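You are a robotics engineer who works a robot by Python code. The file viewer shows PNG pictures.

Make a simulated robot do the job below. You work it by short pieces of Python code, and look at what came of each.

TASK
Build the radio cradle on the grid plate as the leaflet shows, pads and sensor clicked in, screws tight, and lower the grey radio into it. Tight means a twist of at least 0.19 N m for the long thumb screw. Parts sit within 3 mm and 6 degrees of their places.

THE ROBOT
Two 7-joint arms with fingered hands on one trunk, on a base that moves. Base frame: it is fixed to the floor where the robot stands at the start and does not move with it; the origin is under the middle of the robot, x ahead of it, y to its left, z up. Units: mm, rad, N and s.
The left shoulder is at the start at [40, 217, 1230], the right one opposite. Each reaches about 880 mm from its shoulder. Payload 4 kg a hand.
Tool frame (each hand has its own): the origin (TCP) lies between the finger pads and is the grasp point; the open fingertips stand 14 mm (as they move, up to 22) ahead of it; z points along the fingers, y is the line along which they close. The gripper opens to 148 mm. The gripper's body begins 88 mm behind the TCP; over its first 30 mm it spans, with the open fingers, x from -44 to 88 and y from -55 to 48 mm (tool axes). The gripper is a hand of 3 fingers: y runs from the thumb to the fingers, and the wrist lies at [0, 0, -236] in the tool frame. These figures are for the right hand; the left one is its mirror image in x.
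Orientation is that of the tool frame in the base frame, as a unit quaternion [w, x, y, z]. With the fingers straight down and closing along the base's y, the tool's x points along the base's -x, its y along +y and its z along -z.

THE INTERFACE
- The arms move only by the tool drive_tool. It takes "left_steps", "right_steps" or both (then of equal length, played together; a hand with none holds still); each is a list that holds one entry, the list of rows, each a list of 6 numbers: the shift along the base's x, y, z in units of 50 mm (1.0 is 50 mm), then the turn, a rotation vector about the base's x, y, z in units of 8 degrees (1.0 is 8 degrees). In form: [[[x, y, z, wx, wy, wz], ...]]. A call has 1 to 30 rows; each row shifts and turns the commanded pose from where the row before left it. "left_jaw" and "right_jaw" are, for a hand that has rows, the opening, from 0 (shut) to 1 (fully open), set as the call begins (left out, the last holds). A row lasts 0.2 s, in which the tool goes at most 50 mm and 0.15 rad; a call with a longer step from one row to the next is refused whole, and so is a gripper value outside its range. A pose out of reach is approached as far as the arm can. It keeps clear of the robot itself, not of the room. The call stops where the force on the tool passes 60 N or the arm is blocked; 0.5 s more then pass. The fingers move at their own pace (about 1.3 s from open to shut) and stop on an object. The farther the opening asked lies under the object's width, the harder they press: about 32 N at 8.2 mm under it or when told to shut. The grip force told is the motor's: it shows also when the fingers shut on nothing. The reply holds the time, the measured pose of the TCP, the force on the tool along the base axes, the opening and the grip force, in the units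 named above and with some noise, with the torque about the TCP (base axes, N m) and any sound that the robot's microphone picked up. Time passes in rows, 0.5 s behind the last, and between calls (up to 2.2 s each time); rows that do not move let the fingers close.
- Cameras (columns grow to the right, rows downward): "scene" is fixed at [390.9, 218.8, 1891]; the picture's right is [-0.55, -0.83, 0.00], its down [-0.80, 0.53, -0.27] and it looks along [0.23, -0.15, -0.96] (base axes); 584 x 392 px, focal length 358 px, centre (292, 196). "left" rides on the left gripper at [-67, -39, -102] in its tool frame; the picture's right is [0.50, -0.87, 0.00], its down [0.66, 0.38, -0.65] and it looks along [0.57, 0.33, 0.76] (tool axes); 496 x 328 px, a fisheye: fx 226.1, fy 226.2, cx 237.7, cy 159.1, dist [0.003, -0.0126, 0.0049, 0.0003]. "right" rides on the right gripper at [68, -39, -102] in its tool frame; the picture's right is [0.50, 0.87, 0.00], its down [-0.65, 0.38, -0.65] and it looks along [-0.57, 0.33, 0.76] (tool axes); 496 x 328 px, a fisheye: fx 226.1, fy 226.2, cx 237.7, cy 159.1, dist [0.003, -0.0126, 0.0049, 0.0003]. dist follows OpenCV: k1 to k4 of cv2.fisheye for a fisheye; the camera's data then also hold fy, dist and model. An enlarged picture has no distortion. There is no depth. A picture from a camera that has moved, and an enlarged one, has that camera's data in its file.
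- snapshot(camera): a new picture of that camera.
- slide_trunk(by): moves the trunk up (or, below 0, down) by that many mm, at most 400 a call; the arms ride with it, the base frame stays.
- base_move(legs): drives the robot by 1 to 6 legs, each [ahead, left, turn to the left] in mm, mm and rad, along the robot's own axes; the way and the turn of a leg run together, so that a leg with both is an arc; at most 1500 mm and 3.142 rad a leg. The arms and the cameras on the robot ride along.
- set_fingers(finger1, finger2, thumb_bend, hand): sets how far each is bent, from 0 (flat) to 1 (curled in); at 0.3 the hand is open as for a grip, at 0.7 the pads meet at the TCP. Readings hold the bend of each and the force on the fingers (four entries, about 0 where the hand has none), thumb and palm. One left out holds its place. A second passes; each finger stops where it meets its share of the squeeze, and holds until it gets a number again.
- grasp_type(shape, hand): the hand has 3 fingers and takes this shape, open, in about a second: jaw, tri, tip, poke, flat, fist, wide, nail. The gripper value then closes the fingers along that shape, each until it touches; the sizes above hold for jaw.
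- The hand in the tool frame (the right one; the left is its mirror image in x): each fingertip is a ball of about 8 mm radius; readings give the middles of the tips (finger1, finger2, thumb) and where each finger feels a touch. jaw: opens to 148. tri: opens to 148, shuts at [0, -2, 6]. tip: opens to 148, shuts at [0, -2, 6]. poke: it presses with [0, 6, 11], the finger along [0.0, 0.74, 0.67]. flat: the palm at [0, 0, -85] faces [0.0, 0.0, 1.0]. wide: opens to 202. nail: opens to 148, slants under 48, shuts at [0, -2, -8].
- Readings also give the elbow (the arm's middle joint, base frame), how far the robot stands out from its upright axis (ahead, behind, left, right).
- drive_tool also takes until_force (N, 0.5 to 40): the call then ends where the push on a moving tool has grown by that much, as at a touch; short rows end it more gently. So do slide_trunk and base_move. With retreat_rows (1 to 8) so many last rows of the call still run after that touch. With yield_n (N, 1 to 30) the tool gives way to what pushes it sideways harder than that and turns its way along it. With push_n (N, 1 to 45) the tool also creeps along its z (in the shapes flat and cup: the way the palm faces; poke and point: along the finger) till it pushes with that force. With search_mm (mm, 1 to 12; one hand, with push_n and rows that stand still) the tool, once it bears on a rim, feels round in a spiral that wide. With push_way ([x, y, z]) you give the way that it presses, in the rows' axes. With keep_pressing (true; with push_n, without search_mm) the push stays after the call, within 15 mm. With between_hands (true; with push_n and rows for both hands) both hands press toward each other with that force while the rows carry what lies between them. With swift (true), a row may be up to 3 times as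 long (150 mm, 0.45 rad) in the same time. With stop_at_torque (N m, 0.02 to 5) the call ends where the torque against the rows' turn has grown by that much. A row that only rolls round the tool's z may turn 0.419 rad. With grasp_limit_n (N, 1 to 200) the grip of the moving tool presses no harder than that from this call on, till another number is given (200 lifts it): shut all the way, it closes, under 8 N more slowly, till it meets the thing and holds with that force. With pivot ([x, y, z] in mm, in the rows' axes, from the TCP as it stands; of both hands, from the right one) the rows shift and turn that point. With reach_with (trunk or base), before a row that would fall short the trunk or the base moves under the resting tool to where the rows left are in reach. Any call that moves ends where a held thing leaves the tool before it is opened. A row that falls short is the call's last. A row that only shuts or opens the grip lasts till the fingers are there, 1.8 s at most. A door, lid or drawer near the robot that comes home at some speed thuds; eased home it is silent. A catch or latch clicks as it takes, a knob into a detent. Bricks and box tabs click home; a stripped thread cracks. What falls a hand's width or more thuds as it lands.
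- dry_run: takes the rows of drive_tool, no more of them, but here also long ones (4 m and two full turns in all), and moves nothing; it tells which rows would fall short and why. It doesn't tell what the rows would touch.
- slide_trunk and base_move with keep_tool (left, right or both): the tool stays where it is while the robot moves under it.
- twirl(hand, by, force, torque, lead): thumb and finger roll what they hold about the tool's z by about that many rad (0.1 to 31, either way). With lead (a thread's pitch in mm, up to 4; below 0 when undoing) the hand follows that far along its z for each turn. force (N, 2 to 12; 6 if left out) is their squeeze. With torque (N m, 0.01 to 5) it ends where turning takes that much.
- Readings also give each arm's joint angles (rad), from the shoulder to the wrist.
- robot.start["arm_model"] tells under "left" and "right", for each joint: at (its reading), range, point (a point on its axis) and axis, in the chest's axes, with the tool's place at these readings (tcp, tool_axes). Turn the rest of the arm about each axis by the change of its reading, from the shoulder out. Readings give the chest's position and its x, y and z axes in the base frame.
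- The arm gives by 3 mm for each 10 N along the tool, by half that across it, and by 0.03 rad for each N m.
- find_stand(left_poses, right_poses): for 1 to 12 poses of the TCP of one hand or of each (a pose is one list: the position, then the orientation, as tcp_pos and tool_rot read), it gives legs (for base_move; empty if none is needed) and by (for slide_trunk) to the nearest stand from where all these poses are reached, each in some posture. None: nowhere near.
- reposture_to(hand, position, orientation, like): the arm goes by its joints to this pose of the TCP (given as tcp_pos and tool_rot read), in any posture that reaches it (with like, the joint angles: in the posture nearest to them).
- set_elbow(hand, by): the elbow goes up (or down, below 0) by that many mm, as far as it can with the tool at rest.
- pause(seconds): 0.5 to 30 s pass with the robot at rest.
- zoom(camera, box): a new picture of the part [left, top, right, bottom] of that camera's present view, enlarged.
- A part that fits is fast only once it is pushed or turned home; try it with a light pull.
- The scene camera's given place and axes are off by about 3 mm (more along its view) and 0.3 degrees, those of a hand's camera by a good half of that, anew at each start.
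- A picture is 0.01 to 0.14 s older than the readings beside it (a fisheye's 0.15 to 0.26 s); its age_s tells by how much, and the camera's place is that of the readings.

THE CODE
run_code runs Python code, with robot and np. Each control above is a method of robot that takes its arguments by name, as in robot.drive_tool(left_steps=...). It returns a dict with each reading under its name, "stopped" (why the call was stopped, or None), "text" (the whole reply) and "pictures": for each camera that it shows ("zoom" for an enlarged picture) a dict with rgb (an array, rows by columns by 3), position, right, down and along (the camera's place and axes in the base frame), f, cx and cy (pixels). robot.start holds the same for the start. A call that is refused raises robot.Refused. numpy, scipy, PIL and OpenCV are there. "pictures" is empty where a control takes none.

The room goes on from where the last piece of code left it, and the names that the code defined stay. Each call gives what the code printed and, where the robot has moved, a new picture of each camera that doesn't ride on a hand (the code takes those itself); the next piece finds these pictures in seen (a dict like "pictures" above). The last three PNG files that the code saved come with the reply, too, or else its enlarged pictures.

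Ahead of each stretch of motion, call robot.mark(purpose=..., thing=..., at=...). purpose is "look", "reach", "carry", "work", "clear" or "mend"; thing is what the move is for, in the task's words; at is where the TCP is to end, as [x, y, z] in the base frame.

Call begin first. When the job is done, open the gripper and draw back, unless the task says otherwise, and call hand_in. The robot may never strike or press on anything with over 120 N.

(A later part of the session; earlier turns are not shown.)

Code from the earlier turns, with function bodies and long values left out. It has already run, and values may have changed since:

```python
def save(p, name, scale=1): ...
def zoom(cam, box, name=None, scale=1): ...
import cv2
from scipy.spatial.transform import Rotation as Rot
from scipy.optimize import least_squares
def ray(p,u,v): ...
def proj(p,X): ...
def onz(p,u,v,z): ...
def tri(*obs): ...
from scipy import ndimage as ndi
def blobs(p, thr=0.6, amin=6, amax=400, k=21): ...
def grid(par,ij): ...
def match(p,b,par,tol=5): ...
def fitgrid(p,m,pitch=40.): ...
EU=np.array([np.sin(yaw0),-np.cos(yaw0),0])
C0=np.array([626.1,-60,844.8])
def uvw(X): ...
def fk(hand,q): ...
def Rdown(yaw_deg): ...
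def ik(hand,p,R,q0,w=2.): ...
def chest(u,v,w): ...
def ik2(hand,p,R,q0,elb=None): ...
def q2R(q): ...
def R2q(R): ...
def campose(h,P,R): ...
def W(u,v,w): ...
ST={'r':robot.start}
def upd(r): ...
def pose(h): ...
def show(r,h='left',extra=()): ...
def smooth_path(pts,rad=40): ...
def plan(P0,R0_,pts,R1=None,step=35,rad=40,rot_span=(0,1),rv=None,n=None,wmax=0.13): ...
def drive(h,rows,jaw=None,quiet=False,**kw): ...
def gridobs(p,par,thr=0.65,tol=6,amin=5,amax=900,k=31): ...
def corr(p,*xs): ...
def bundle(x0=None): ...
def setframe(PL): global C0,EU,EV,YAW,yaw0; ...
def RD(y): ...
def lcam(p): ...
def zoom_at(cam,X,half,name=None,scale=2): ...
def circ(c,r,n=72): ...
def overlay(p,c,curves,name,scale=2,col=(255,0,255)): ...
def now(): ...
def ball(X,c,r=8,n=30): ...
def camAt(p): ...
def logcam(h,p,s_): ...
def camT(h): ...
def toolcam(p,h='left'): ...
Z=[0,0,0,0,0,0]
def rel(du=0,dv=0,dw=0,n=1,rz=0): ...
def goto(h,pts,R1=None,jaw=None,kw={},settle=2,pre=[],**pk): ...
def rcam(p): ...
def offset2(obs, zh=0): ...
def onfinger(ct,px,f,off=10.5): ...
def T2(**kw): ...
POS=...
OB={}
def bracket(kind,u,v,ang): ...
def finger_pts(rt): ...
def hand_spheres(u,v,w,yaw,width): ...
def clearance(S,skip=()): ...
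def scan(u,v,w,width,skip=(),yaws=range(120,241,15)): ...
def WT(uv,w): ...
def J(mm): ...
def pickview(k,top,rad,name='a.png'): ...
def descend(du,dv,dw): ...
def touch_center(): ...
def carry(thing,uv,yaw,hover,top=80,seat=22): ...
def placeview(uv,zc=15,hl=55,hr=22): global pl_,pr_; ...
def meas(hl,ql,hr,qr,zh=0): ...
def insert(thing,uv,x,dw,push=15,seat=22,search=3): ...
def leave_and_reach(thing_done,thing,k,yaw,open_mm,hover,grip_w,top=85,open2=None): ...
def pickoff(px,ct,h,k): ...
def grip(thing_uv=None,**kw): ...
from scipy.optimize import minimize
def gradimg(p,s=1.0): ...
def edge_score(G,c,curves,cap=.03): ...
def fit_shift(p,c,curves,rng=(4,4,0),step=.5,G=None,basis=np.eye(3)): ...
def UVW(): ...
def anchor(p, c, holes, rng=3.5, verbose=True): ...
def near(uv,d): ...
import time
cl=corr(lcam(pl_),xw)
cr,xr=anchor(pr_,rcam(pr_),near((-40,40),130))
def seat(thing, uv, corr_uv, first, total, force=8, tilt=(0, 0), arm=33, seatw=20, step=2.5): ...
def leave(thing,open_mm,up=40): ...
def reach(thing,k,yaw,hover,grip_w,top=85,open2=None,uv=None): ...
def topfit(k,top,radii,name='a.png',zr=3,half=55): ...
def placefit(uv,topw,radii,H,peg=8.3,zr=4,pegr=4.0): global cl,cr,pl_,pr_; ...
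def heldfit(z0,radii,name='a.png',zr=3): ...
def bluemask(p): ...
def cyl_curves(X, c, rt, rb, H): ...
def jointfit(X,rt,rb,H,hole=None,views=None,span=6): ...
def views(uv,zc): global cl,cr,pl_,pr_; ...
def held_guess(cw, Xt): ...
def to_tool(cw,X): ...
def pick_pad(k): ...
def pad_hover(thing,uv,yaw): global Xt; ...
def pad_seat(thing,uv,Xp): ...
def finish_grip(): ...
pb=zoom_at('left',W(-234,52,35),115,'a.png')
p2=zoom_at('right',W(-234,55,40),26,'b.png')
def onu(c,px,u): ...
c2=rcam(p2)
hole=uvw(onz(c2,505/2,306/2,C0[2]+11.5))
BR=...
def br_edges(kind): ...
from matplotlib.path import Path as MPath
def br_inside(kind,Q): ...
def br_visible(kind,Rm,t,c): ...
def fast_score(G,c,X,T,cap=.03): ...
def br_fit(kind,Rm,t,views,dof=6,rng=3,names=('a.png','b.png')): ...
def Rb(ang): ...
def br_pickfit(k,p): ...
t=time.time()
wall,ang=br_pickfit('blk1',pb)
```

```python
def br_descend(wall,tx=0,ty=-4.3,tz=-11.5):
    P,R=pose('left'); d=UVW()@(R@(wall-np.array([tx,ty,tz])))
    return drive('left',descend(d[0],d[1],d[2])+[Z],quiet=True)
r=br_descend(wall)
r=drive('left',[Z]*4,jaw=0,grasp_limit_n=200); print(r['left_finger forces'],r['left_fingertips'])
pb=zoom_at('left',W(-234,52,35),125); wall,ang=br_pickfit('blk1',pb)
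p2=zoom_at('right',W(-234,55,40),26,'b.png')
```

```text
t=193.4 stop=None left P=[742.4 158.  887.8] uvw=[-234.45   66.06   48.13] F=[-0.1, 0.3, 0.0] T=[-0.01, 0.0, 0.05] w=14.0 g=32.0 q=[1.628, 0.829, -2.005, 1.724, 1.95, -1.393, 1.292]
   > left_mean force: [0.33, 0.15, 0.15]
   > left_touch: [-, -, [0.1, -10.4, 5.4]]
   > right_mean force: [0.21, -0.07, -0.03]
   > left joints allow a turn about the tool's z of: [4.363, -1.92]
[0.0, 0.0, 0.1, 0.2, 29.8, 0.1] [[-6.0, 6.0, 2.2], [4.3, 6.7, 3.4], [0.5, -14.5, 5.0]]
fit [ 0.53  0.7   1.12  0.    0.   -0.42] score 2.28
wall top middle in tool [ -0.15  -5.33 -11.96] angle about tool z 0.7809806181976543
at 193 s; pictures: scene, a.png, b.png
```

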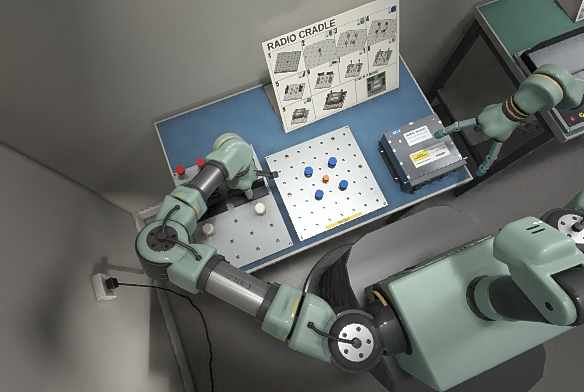

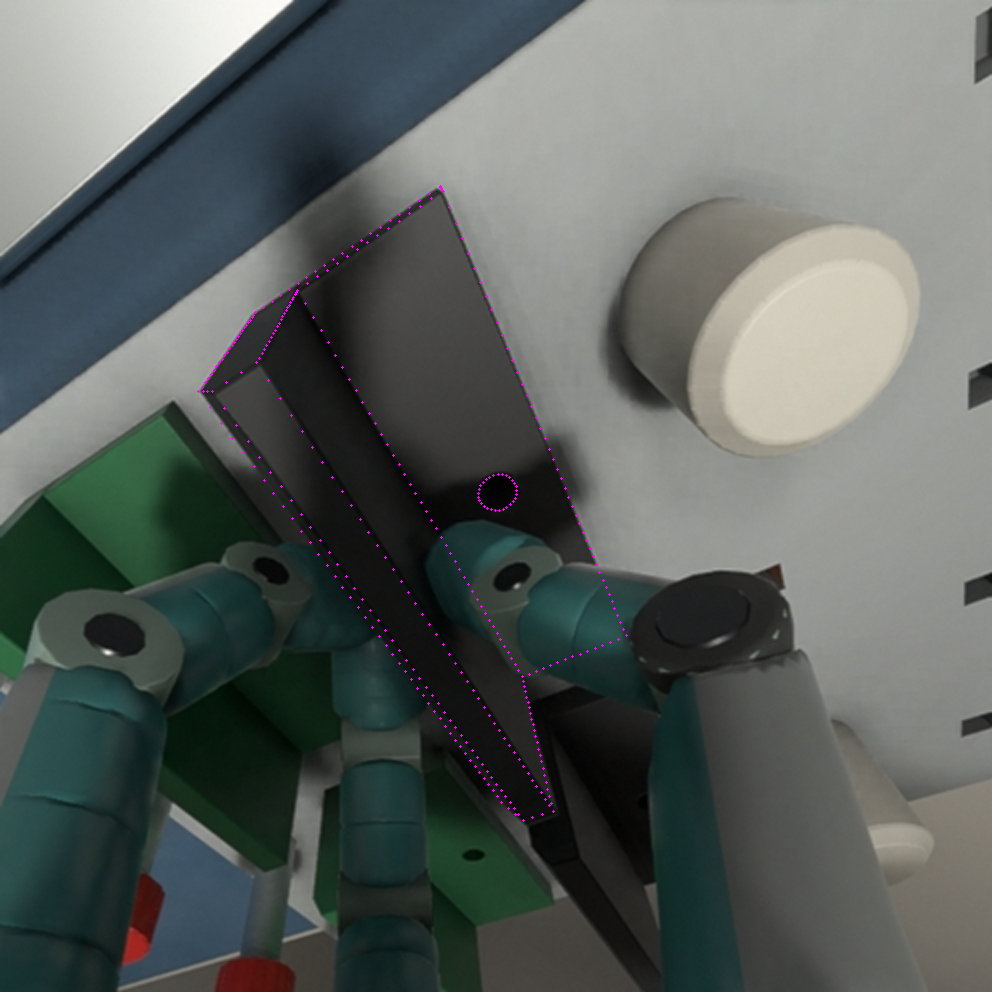

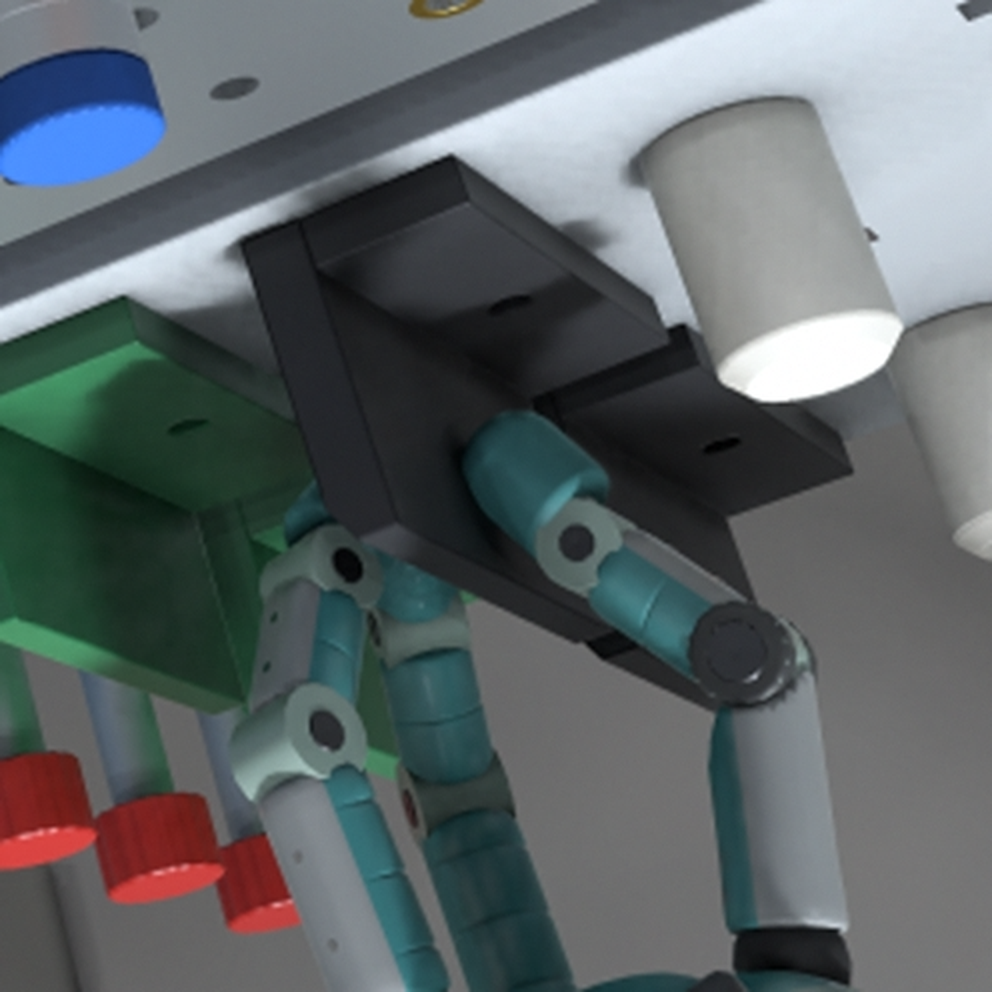

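```python
robot.mark(purpose='carry',thing='black bracket 1',at=WT((-93,0),46).tolist())
r=drive('left',rel(0,0,5)+rel(0,0,10)+rel(0,0,10)+[Z]*2); print(r['left_finger forces'],r['left_fingertips'])
pb=zoom_at('left',W(-234,52,60),125); p2=zoom_at('right',W(-234,50,45),26)
R2,t2=br_fit('blk',Rb(0),WT(POS['blk1'],27),[(pb,lcam(pb)),(p2,rcam(p2))]); print(uvw(t2),np.degrees(Rot.from_matrix(UVW()@R2).as_rotvec()))
```

```text
t=194.6 stop=None left P=[742.3 157.7 914.1] uvw=[-234.14   66.02   74.43] F=[-0.3, -0.5, -2.0] T=[0.02, 0.0, -0.01] w=14.1 g=31.7 q=[1.684, 0.84, -2.002, 1.745, 2.004, -1.44, 1.304]
   > left_mean force: [0.01, -0.29, -1.16]
   > left_touch: [-, -, [-0.5, -9.9, 5.7]]
   > right_mean force: [0.2, 0.21, 0.18]
   > left joints allow a turn about the tool's z of: [4.538, -1.92]
[0.0, 0.1, 0.1, 0.0, 29.7, 0.0] [[-5.9, 7.5, 2.4], [3.2, 6.5, 4.1], [0.5, -14.5, 5.0]]
fit [ 0.64  1.92  0.85 -0.5  -0.35 -1.1 ] score 3.89
[-234.44   39.31   28.04] [-0.5  -0.35 -1.1 ]
at 195 s; pictures: scene, a.png, b.png
```

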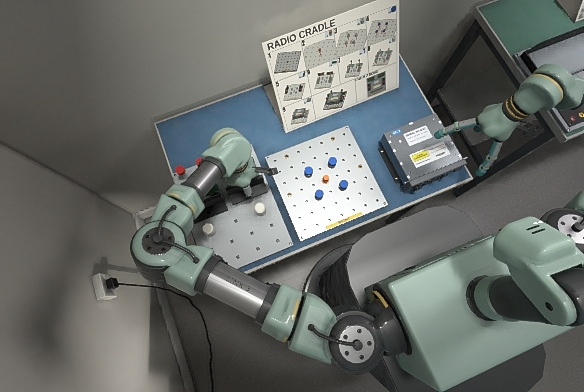

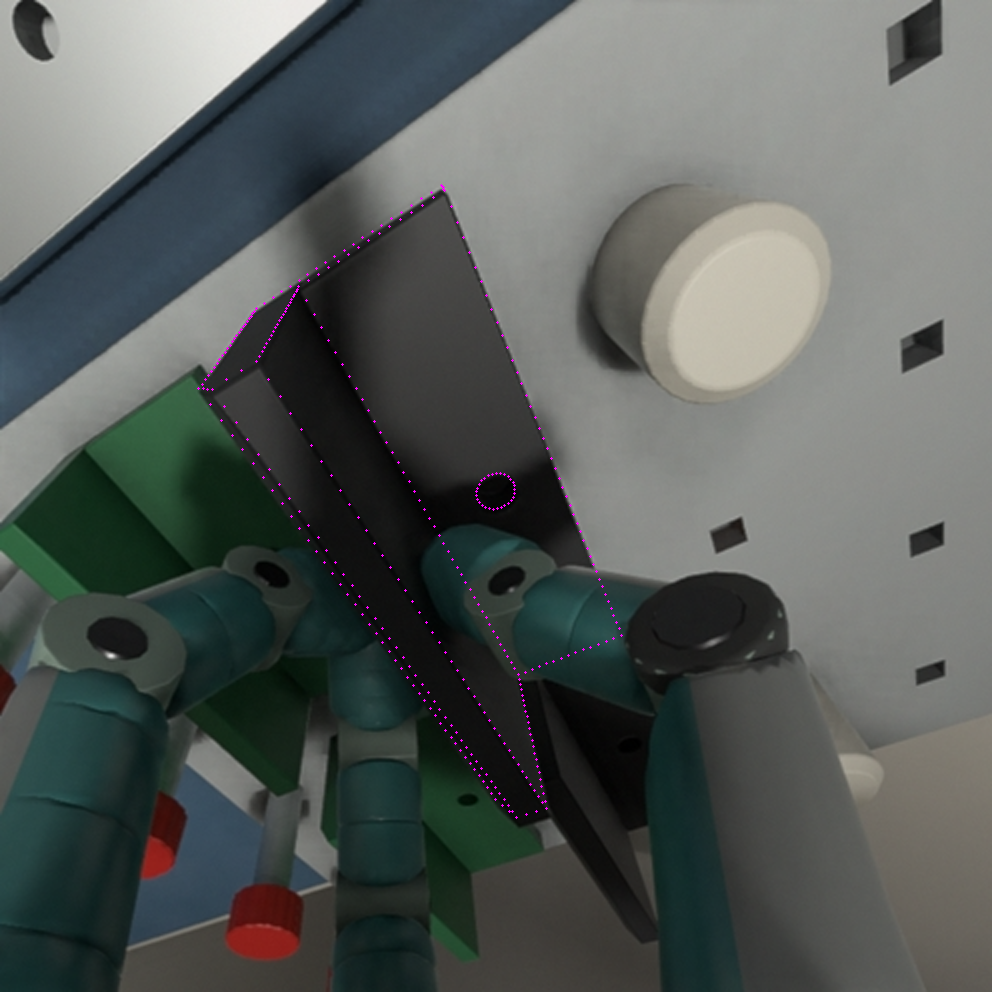

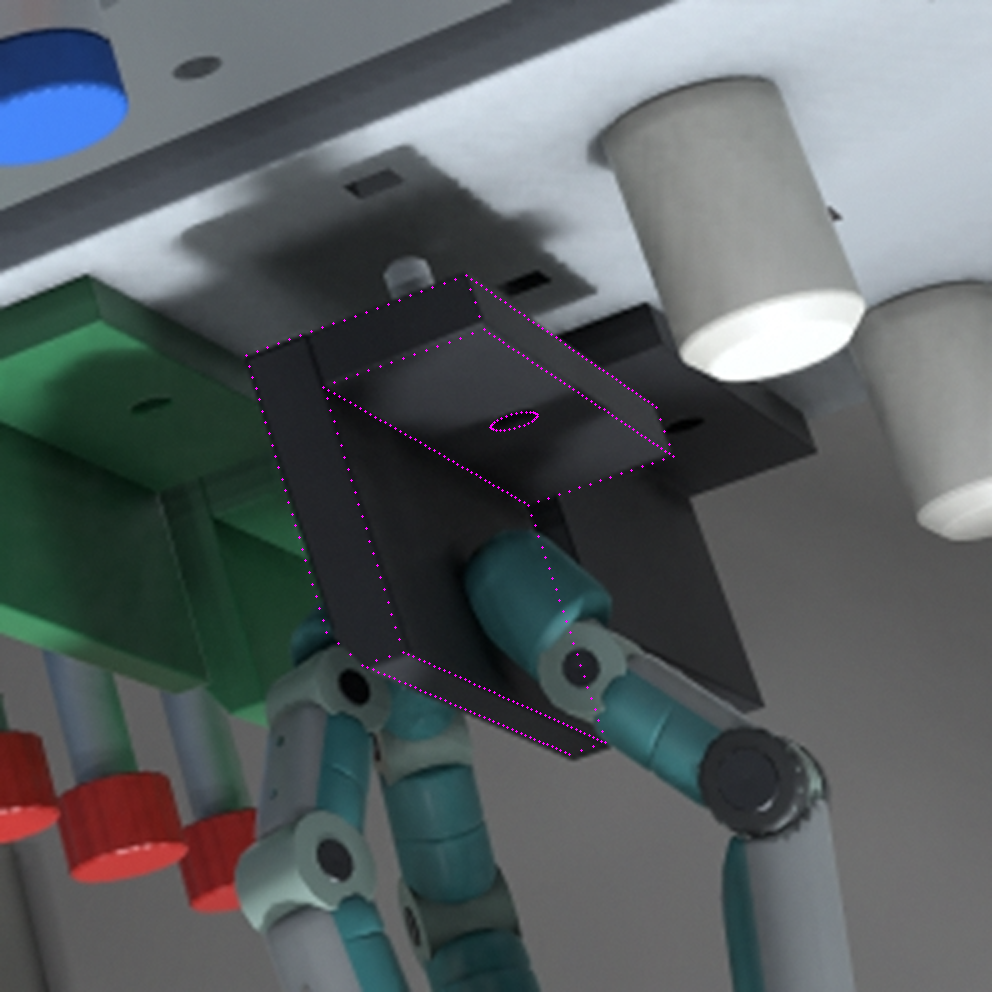

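```python
c2=rcam(p2); print(uvw(onz(c2,373/2,183/2,C0[2]+2)),uvw(onz(c2,523/2,283/2,C0[2]+2)), onu(c2,(406,262),uvw(t2)[0]+40)-uvw(t2))
def br_place_view(kind,uv,ang,zb):
    global pl_,pr_,cl,cr
    mid=np.array(uv)+Rot.from_euler('z',ang,degrees=True).apply([0,12,0])[:2]
    pl_=zoom_at('left',W(*mid,zb+15),135); pr_=zoom_at('right',W(*mid,zb+15),36); logcam('left',pl_,ST['r'])
    cl,xw=anchor(pl_,lcam(pl_),near(uv,140)); cr,xr=anchor(pr_,rcam(pr_),near(uv,200))
    R2,t2=br_fit(kind,Rb(ang),W(*uv,zb),[(pl_,cl),(pr_,cr)],rng=4.5)
    rv=np.degrees(Rot.from_matrix(UVW()@R2@Rb(ang).T@UVW().T).as_rotvec())
    pins=[uvw(t2+R2@np.array([s,0,-9.]))-uvw(W(*uv,0)+Rb(ang)@np.array([s,0,0.])) for s in(-40,40)]
    print('origin',uvw(t2),'rot uvw',rv,'pin errors',pins); return R2,t2
r=goto('left',[W(-234,66,118),WT((-93,0),118),WT((-93,0),64)],RD(180),rot_span=(.12,.8),rad=35,settle=3,wmax=.14)
R2,t2=br_place_view('blk',(-120,0),-90,18)
```

```text
[-191.     38.53    2.  ] [-270.55   38.44    2.  ] [ 40.    -1.08 -11.31]
t=199.5 stop=None left P=[649.1  29.9 902.9] uvw=[-91.01  -1.31  63.23] F=[-1.0, -0.2, -1.8] T=[-0.01, -0.01, -0.01] w=14.1 g=32.2 q=[1.527, 0.63, -1.817, 2.018, 1.888, -1.59, 0.305]
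   > left_mean force: [0.06, 0.07, -1.21]
   > left_touch: [-, -, [-0.5, -9.3, 5.2]]
   > right_mean force: [-0.31, 0.07, 0.06]
   > left joints allow a turn about the tool's z of: [3.491, -2.793]
 anchor 17 / 17 cam shift uvw [ 1.8   0.38 -0.1 ] rot [-0.02  0.04 -0.08] med px 0.8637773939975233
 anchor 18 / 18 cam shift uvw [-0.68  0.22 -0.42] rot [-0.01  0.1   0.08] med px 0.1218643649669815
fit [ 0.69  2.5   1.57  1.76 -0.04 -1.99] score 4.52
origin [-116.7     0.06   18.89] rot uvw [-0.04 -1.76 -1.99] pin errors [array([4.97, 0.02, 9.89]), array([2.18, 0.07, 9.9 ])]
at 200 s; pictures: scene, a.png, b.png
```

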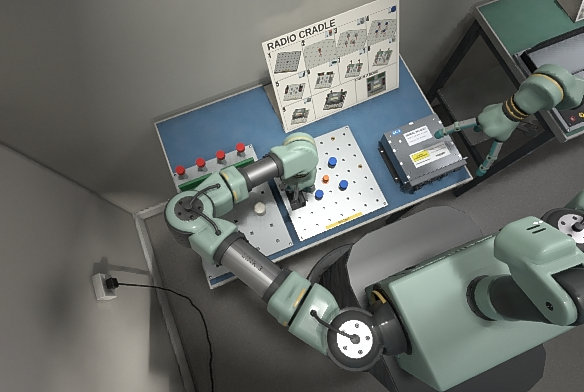

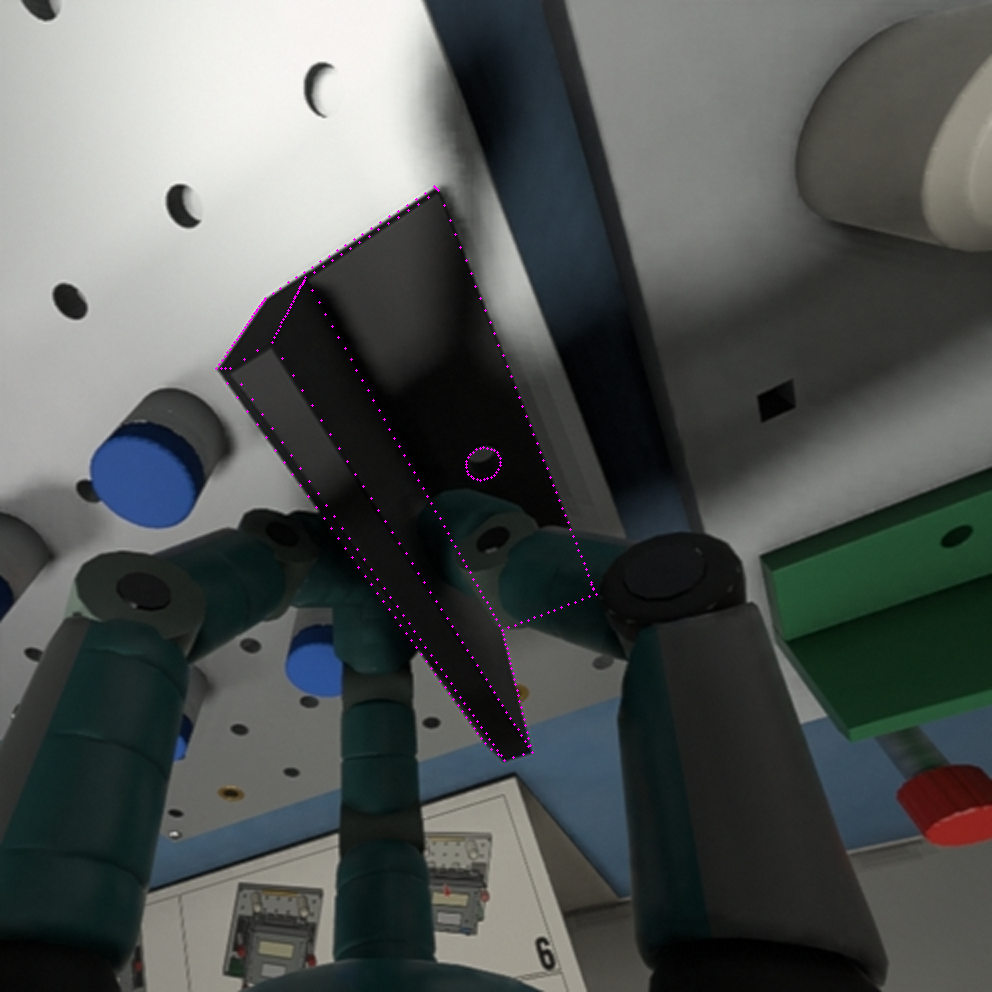

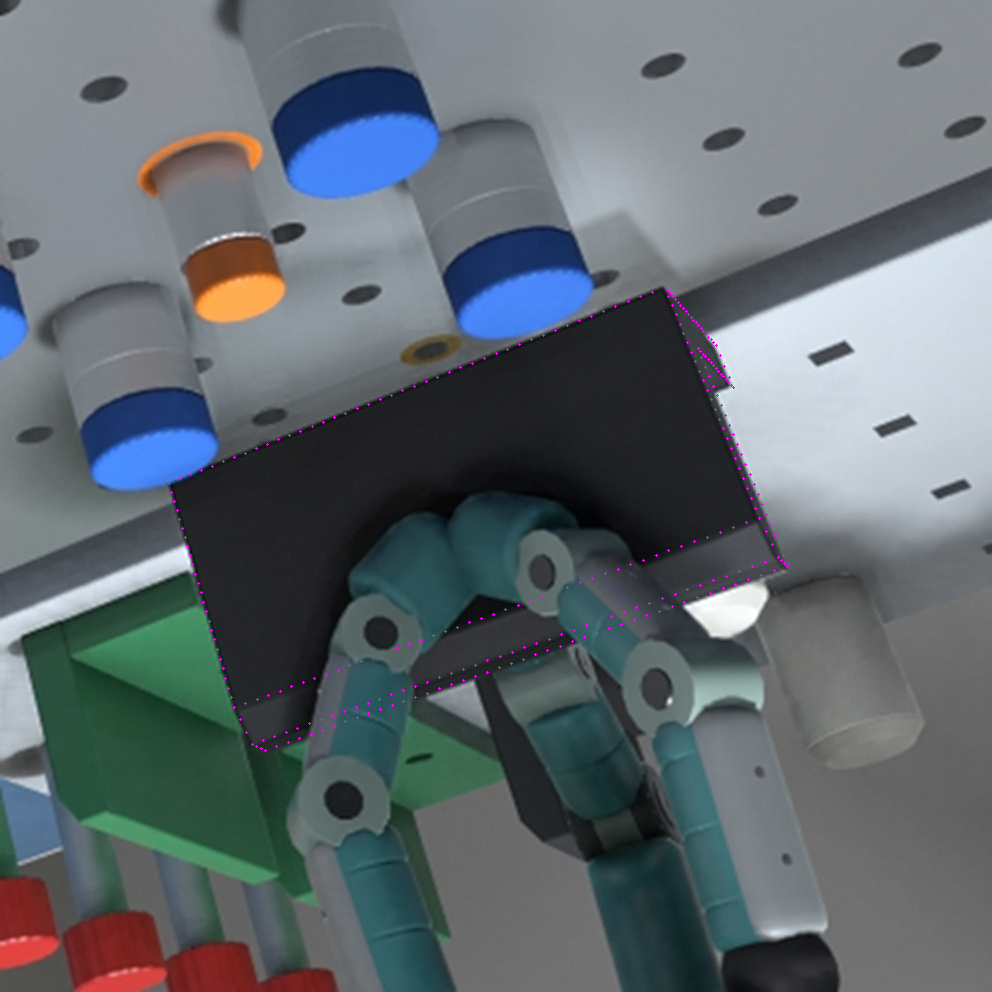

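```python
def anchor(p,c,holes,rng=3.5,verbose=True,smin=1.3,dbg=None):
    G=gradimg(p); obs=[]
    H,Wd=p['rgb'].shape[:2]
    holes=[h for h in holes if (lambda q:(8<q[0]<Wd-8 and 8<q[1]<H-8))(proj(c,W(40*h[0],40*h[1],0)))]
    d0,_=fit_shift(p,c,[circ(W(40*i,40*j,0),4.3,24) for i,j in holes],(rng,rng,0),.7,G,UVW())
    sc=[]
    for i,j in holes:
        X=W(40*i+d0[0],40*j+d0[1],0); d,s=fit_shift(p,c,[circ(X,4.3,40)],(1.2,1.2,0),.4,G,UVW()); sc.append(round(s,1))
        if s>smin and np.hypot(*d[:2])<2.2: obs.append((W(40*i,40*j,0),proj(c,X+d@UVW()),s))
    X=np.array([o[0] for o in obs]); q=np.array([o[1] for o in obs])
    def f(x): return np.r_[((proj(corr(c,x),X)-q)/.4).ravel(),x[:3]/2,x[3:]/.15]
    x0=np.r_[-(camAt(c)[1].T@(d0@UVW())),0,0,0]
    s=least_squares(f,x0,loss='cauchy'); c2=corr(c,s.x)
    if verbose: print(' anchor',len(obs),'/',len(holes),'cam shift uvw',(c2['position']-c['position'])@UVW().T,'rot',s.x[3:],'med px',np.median(np.abs(s.fun[:-6]))*.4)
    if dbg: print(sc); overlay(p,c2,[circ(x,4.3,20) for x in X],dbg)
    return c2,s.x
cl,xw=anchor(pl_,lcam(pl_),near((-120,0),260),dbg='c.png')
R2,t2=br_fit('blk',Rb(-90),W(-117,0,18),[(pl_,cl),(pr_,cr)],rng=3)
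def br_err(R2,t2,uv,ang):
    rv=np.degrees(Rot.from_matrix(UVW()@R2@Rb(ang).T@UVW().T).as_rotvec())
    pins=[uvw(t2+R2@np.array([s,0,-9.]))-uvw(W(*uv,0)+Rb(ang)@np.array([s,0,0.])) for s in(-40,40)]
    print('origin',uvw(t2),'rot uvw',rv,'pin errors',pins); return rv,pins
br_err(R2,t2,(-120,0),-90)
```

```text
anchor 11 / 29 cam shift uvw [1.88 0.49 0.01] rot [ 0.02  0.05 -0.05] med px 0.09580354944252178
[np.float64(2.1), np.float64(0.7), np.float64(0.6), np.float64(0.8), np.float64(2.4), np.float64(3.1), np.float64(0.8), np.float64(0.6), np.float64(1.1), np.float64(0.7), np.float64(3.9), np.float64(1.1), np.float64(2.0), np.float64(1.0), np.float64(0.6), np.float64(3.6), np.float64(3.0), np.float64(3.4), np.float64(3.3), np.float64(1.2), np.float64(1.4), np.float64(0.7), np.float64(3.4), np.float64(3.3), np.float64(2.7), np.float64(0.2), np.float64(1.0), np.float64(1.0), np.float64(0.2)]
fit [ 0.63 -0.54  1.54  1.44 -0.08 -2.02] score 4.53
origin [-116.89    0.12   18.98] rot uvw [-0.08 -1.44 -2.02] pin errors [array([4.74, 0.08, 9.95]), array([ 1.92,  0.13, 10.02])]
at 200 s; pictures: c.png, a.png, b.png
```

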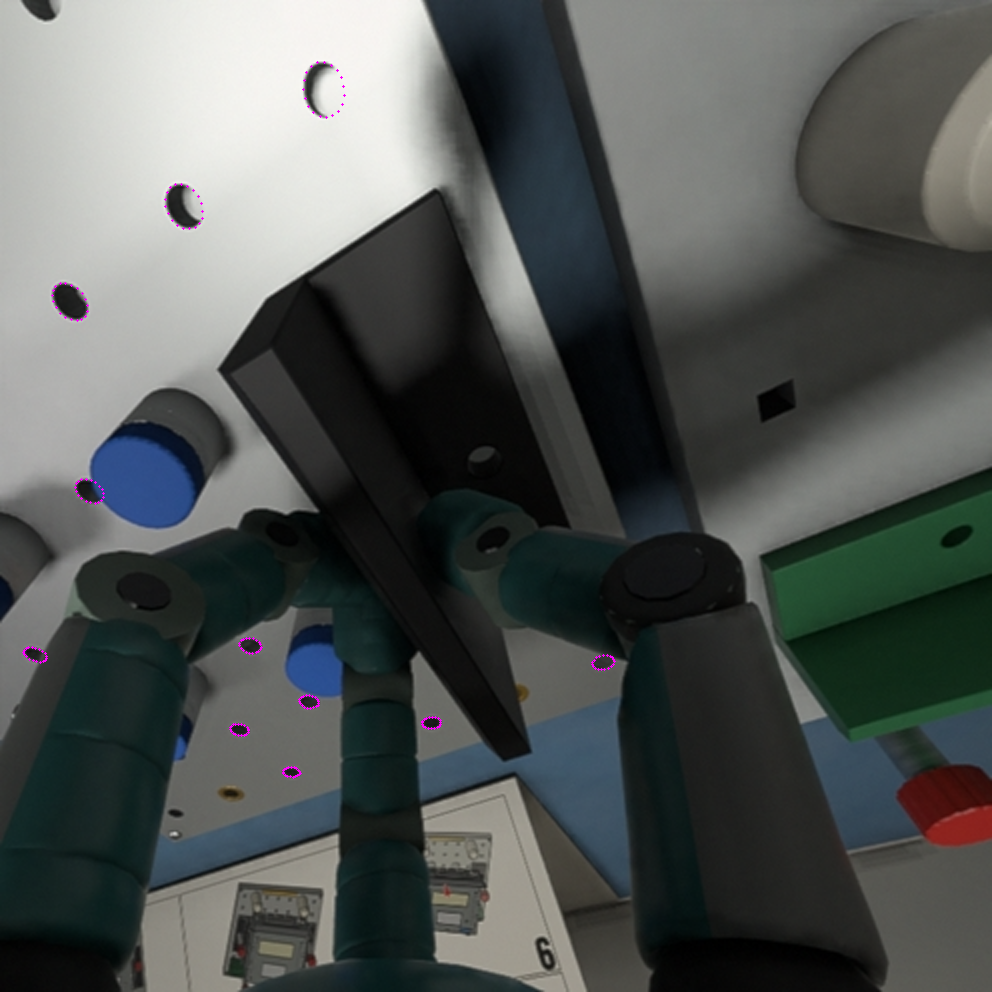

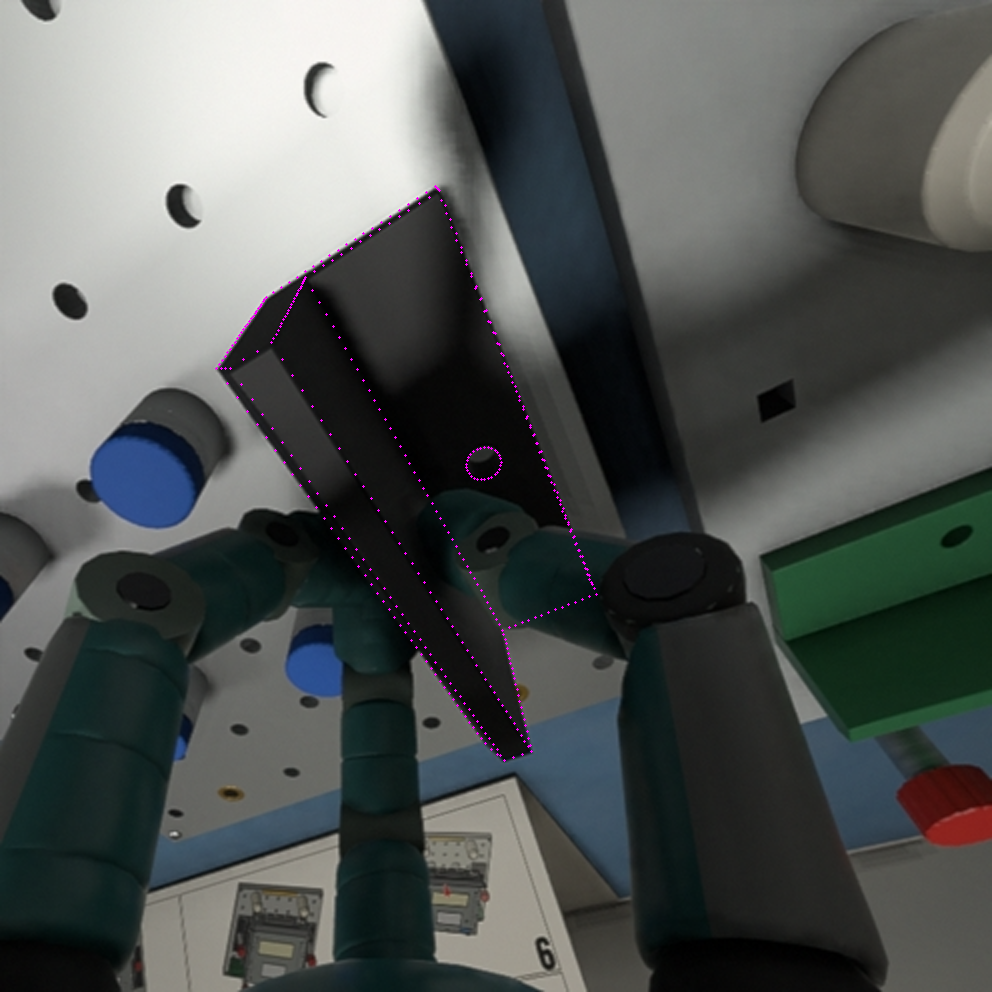

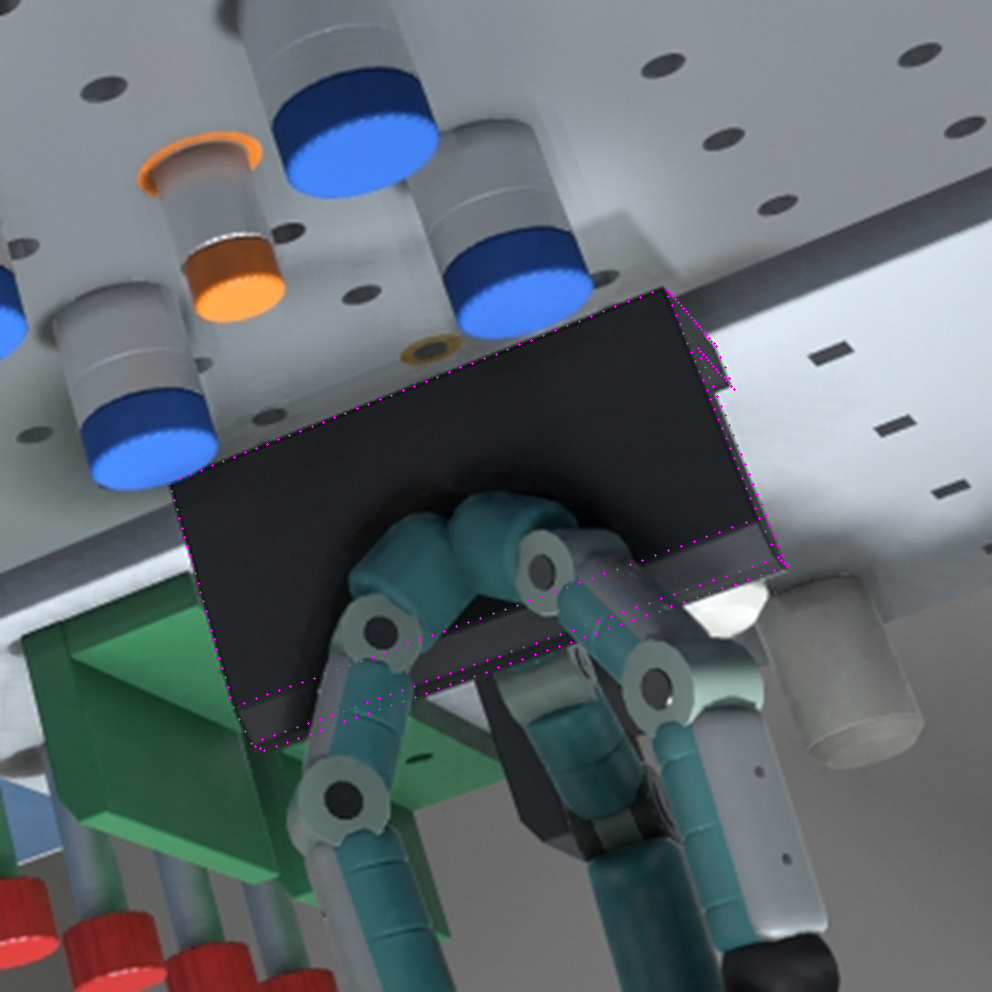

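```python
def br_corr_rows(R2,t2,uv,ang,zb,gain=1.,n=2):
    P=held_guess(cl,[0,0,0.]); rv=Rot.from_matrix(Rb(ang)@R2.T).as_rotvec()*gain; dR=Rot.from_rotvec(rv).as_matrix()
    tt=t2+(W(*uv,0)-t2)*gain; tt[2]=C0[2]+zb; d=tt+dR@(P-t2)-P
    fr=[1.] if n==1 else [.7,.3]
    return [[float(a) for a in (*((np.r_[d[:2]*f,d[2]/n])/50),*(rv*f/np.radians(8)))] for f in fr]
def br_place_view(kind,uv,ang,zb,rng=4.5):
    global pl_,pr_,cl,cr
    mid=np.array(uv)+Rot.from_euler('z',ang,degrees=True).apply([0,12,0])[:2]
    pl_=zoom_at('left',W(*mid,zb+15),135); pr_=zoom_at('right',W(*mid,zb+15),38); logcam('left',pl_,ST['r'])
    cl,xw=anchor(pl_,lcam(pl_),near(uv,260)); cr,xr=anchor(pr_,rcam(pr_),near(uv,260))
    R2,t2=br_fit(kind,Rb(ang),W(*uv,zb),[(pl_,cl),(pr_,cr)],rng=rng); br_err(R2,t2,uv,ang); return R2,t2
r=drive('left',br_corr_rows(R2,t2,(-120,0),-90,13)+[Z]*2,quiet=True)
R2,t2=br_place_view('blk',(-120,0),-90,13,rng=3)
```

```text
anchor 11 / 28 cam shift uvw [1.31 0.51 0.64] rot [ 0.01 -0.17 -0.16] med px 0.12102961183502714
 anchor 14 / 21 cam shift uvw [0.27 0.05 0.21] rot [0.01 0.09 0.08] med px 0.05274641729403129
fit [ 0.07 -0.01  0.33  0.32 -0.12 -0.07] score 4.37
origin [-119.87   -0.09   13.2 ] rot uvw [-0.12 -0.32 -0.07] pin errors [array([ 0.23, -0.11,  4.12]), array([ 0.13, -0.11,  4.28])]
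at 200 s; pictures: scene, a.png, b.png
```

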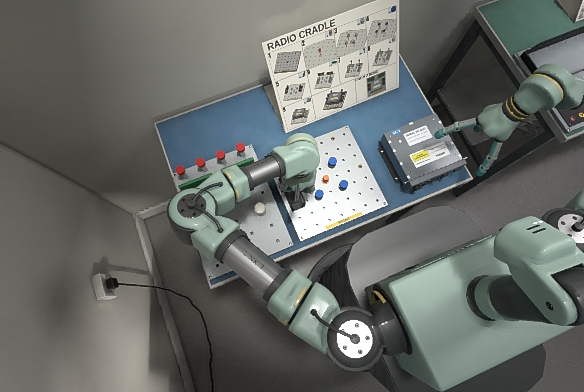

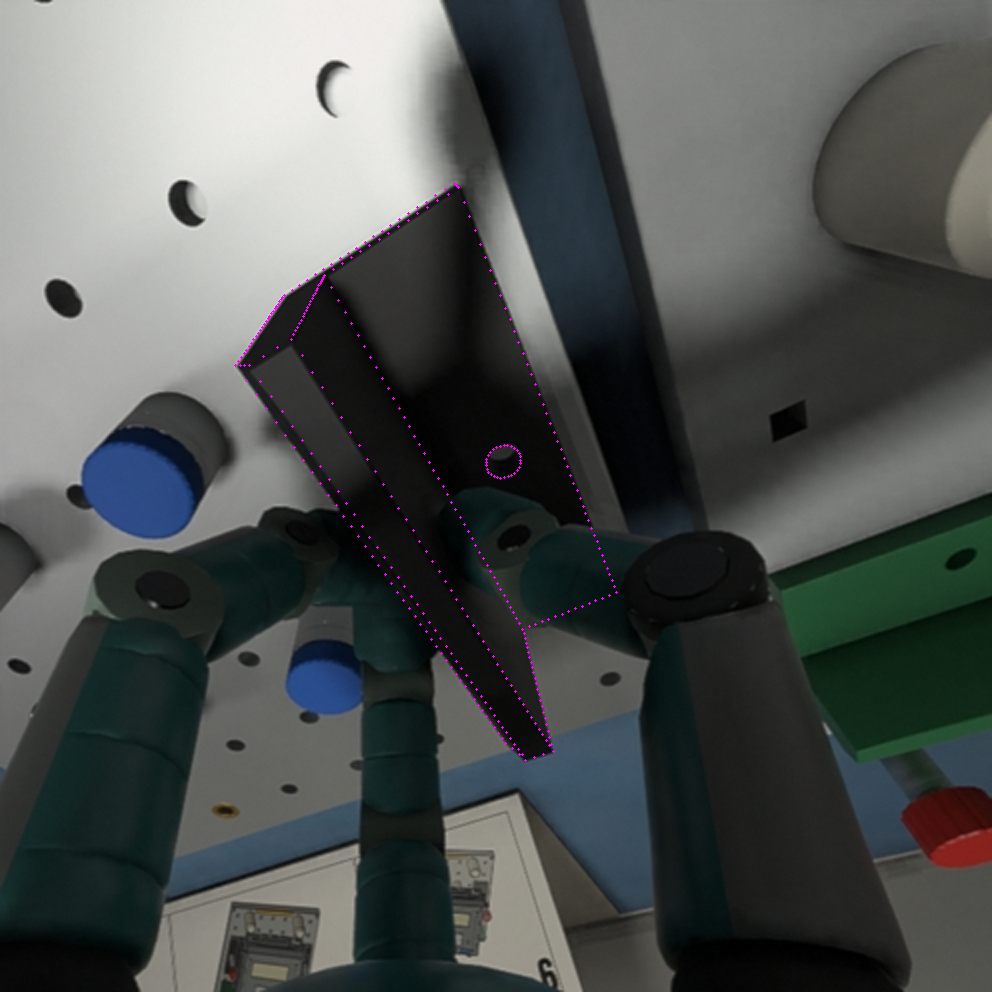

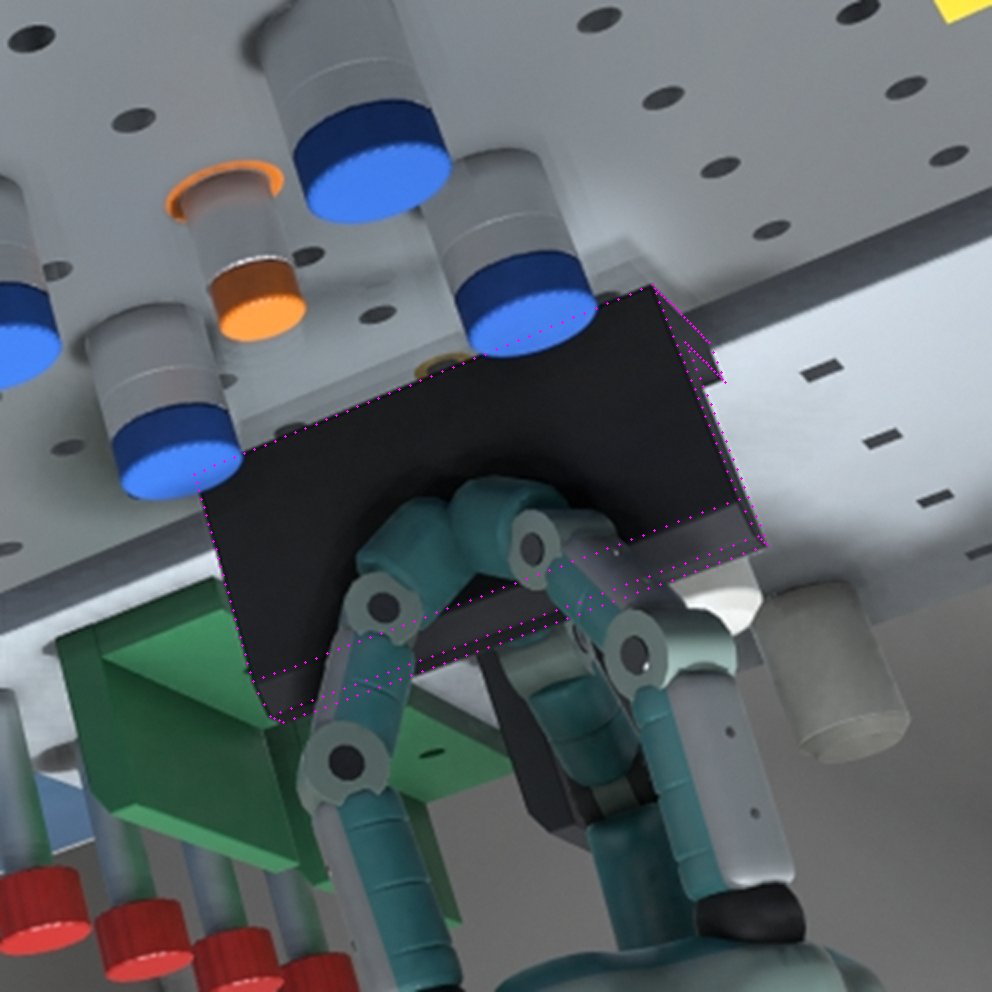

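```python
robot.mark(purpose='work',thing='black bracket 1',at=WT((-93,0),45).tolist())
r=drive('left',rel(0,0,-20,8),until_force=8)
R2,t2=br_place_view('blk',(-120,0),-90,1,rng=3)
```

```text
t=202.6 stop=stopped in row 8 (left hand): the force on the tool changed by as much as was asked; the commanded pose now lies on the row's line, as far along as the tool got left P=[652.   32.9 882. ] uvw=[-94.51   0.97  42.33] F=[-1.2, -0.5, 0.9] T=[0.03, -0.02, 0.04] w=13.9 g=32.3 q=[1.496, 0.607, -1.843, 1.988, 1.847, -1.587, 0.346]
   > left_touch: [-, -, [-0.2, -10.3, 4.6]]
   > left joints allow a turn about the tool's z of: [3.491, -2.793]
   > stopped in row 8 (left hand): the force on the tool changed by as much as was asked; the commanded pose now lies on the row's line, as far along as the tool got
 anchor 12 / 28 cam shift uvw [ 1.78  0.23 -0.74] rot [-0.02  0.07 -0.13] med px 0.08263734631685793
 anchor 13 / 22 cam shift uvw [ 0.08 -0.11 -0.55] rot [ 0.01 -0.08  0.04] med px 0.03218940514091173
fit [-0.13  0.1  -0.58 -0.38 -0.07 -0.11] score 4.39
origin [-120.06    0.15    0.56] rot uvw [-0.07  0.38 -0.11] pin errors [array([-0.04,  0.13, -8.49]), array([-0.2 ,  0.13, -8.39])]
at 203 s; pictures: scene, a.png, b.png
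```

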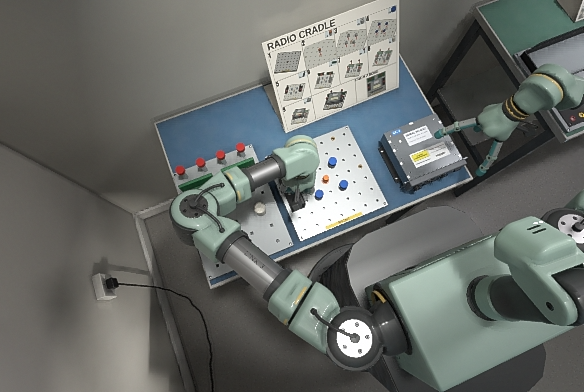

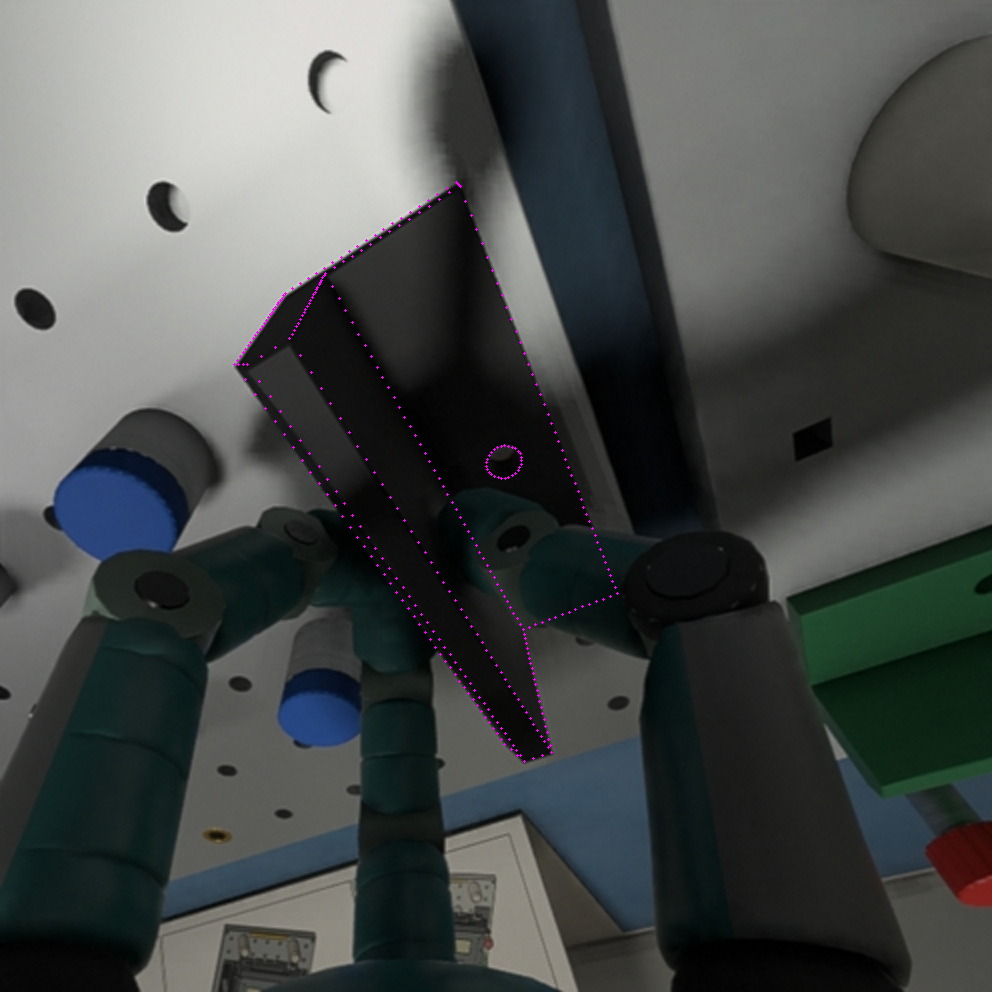

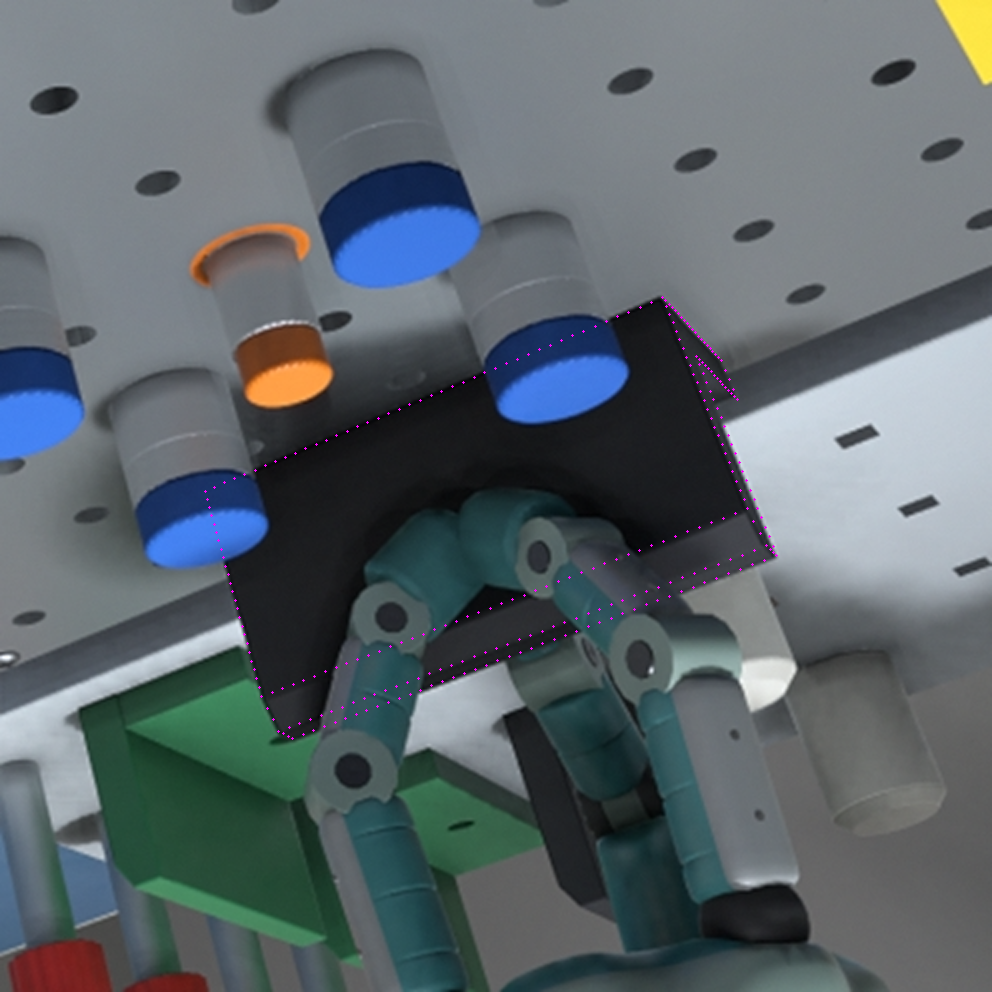

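```python
for px in [(80,713),(117,862),(141,888),(163,877),(127,732),(240,648)]: print(px,onu(cr,px,-234+52)-[0,106,0])
OB['blk1']=bracket('blk',-120,0,-90)
leave('black bracket 1',42)
r=reach('black bracket 2','blk2',90,80,46,top=105,uv=(-365.7,55.9))
pb=zoom_at('left',W(-366,52,35),115); logcam('left',pb,ST['r']); wall,ang=br_pickfit('blk2',pb)
```

```text
(80, 713) [-182.     34.56    3.53]
(117, 862) [-182.     34.18   44.21]
(141, 888) [-182.     29.34   52.58]
(163, 877) [-182.     22.67   51.87]
(127, 732) [-182.     22.66   13.08]
(240, 648) [-182.    -14.04    3.19]
t=209.4 stop=None left P=[758.7 289.3 920.1] uvw=[-366.47   57.22   80.43] F=[-1.1, 0.5, -0.1] T=[0.01, 0.04, 0.0] w=43.4 g=0.0 q=[1.337, 1.103, -1.464, 1.62, 2.016, -1.778, -2.068]
   > left_mean force: [0.23, 0.03, 0.14]
   > right_mean force: [-0.07, 0.01, -0.07]
   > left joints allow a turn about the tool's z of: [1.047, -5.236]
fit [-1.24  4.   -0.49  0.    0.    0.04] score 2.51
wall top middle in tool [-1.14 -7.02 21.88] angle about tool z 0.3150771368875374
at 209 s; pictures: scene, a.png
```

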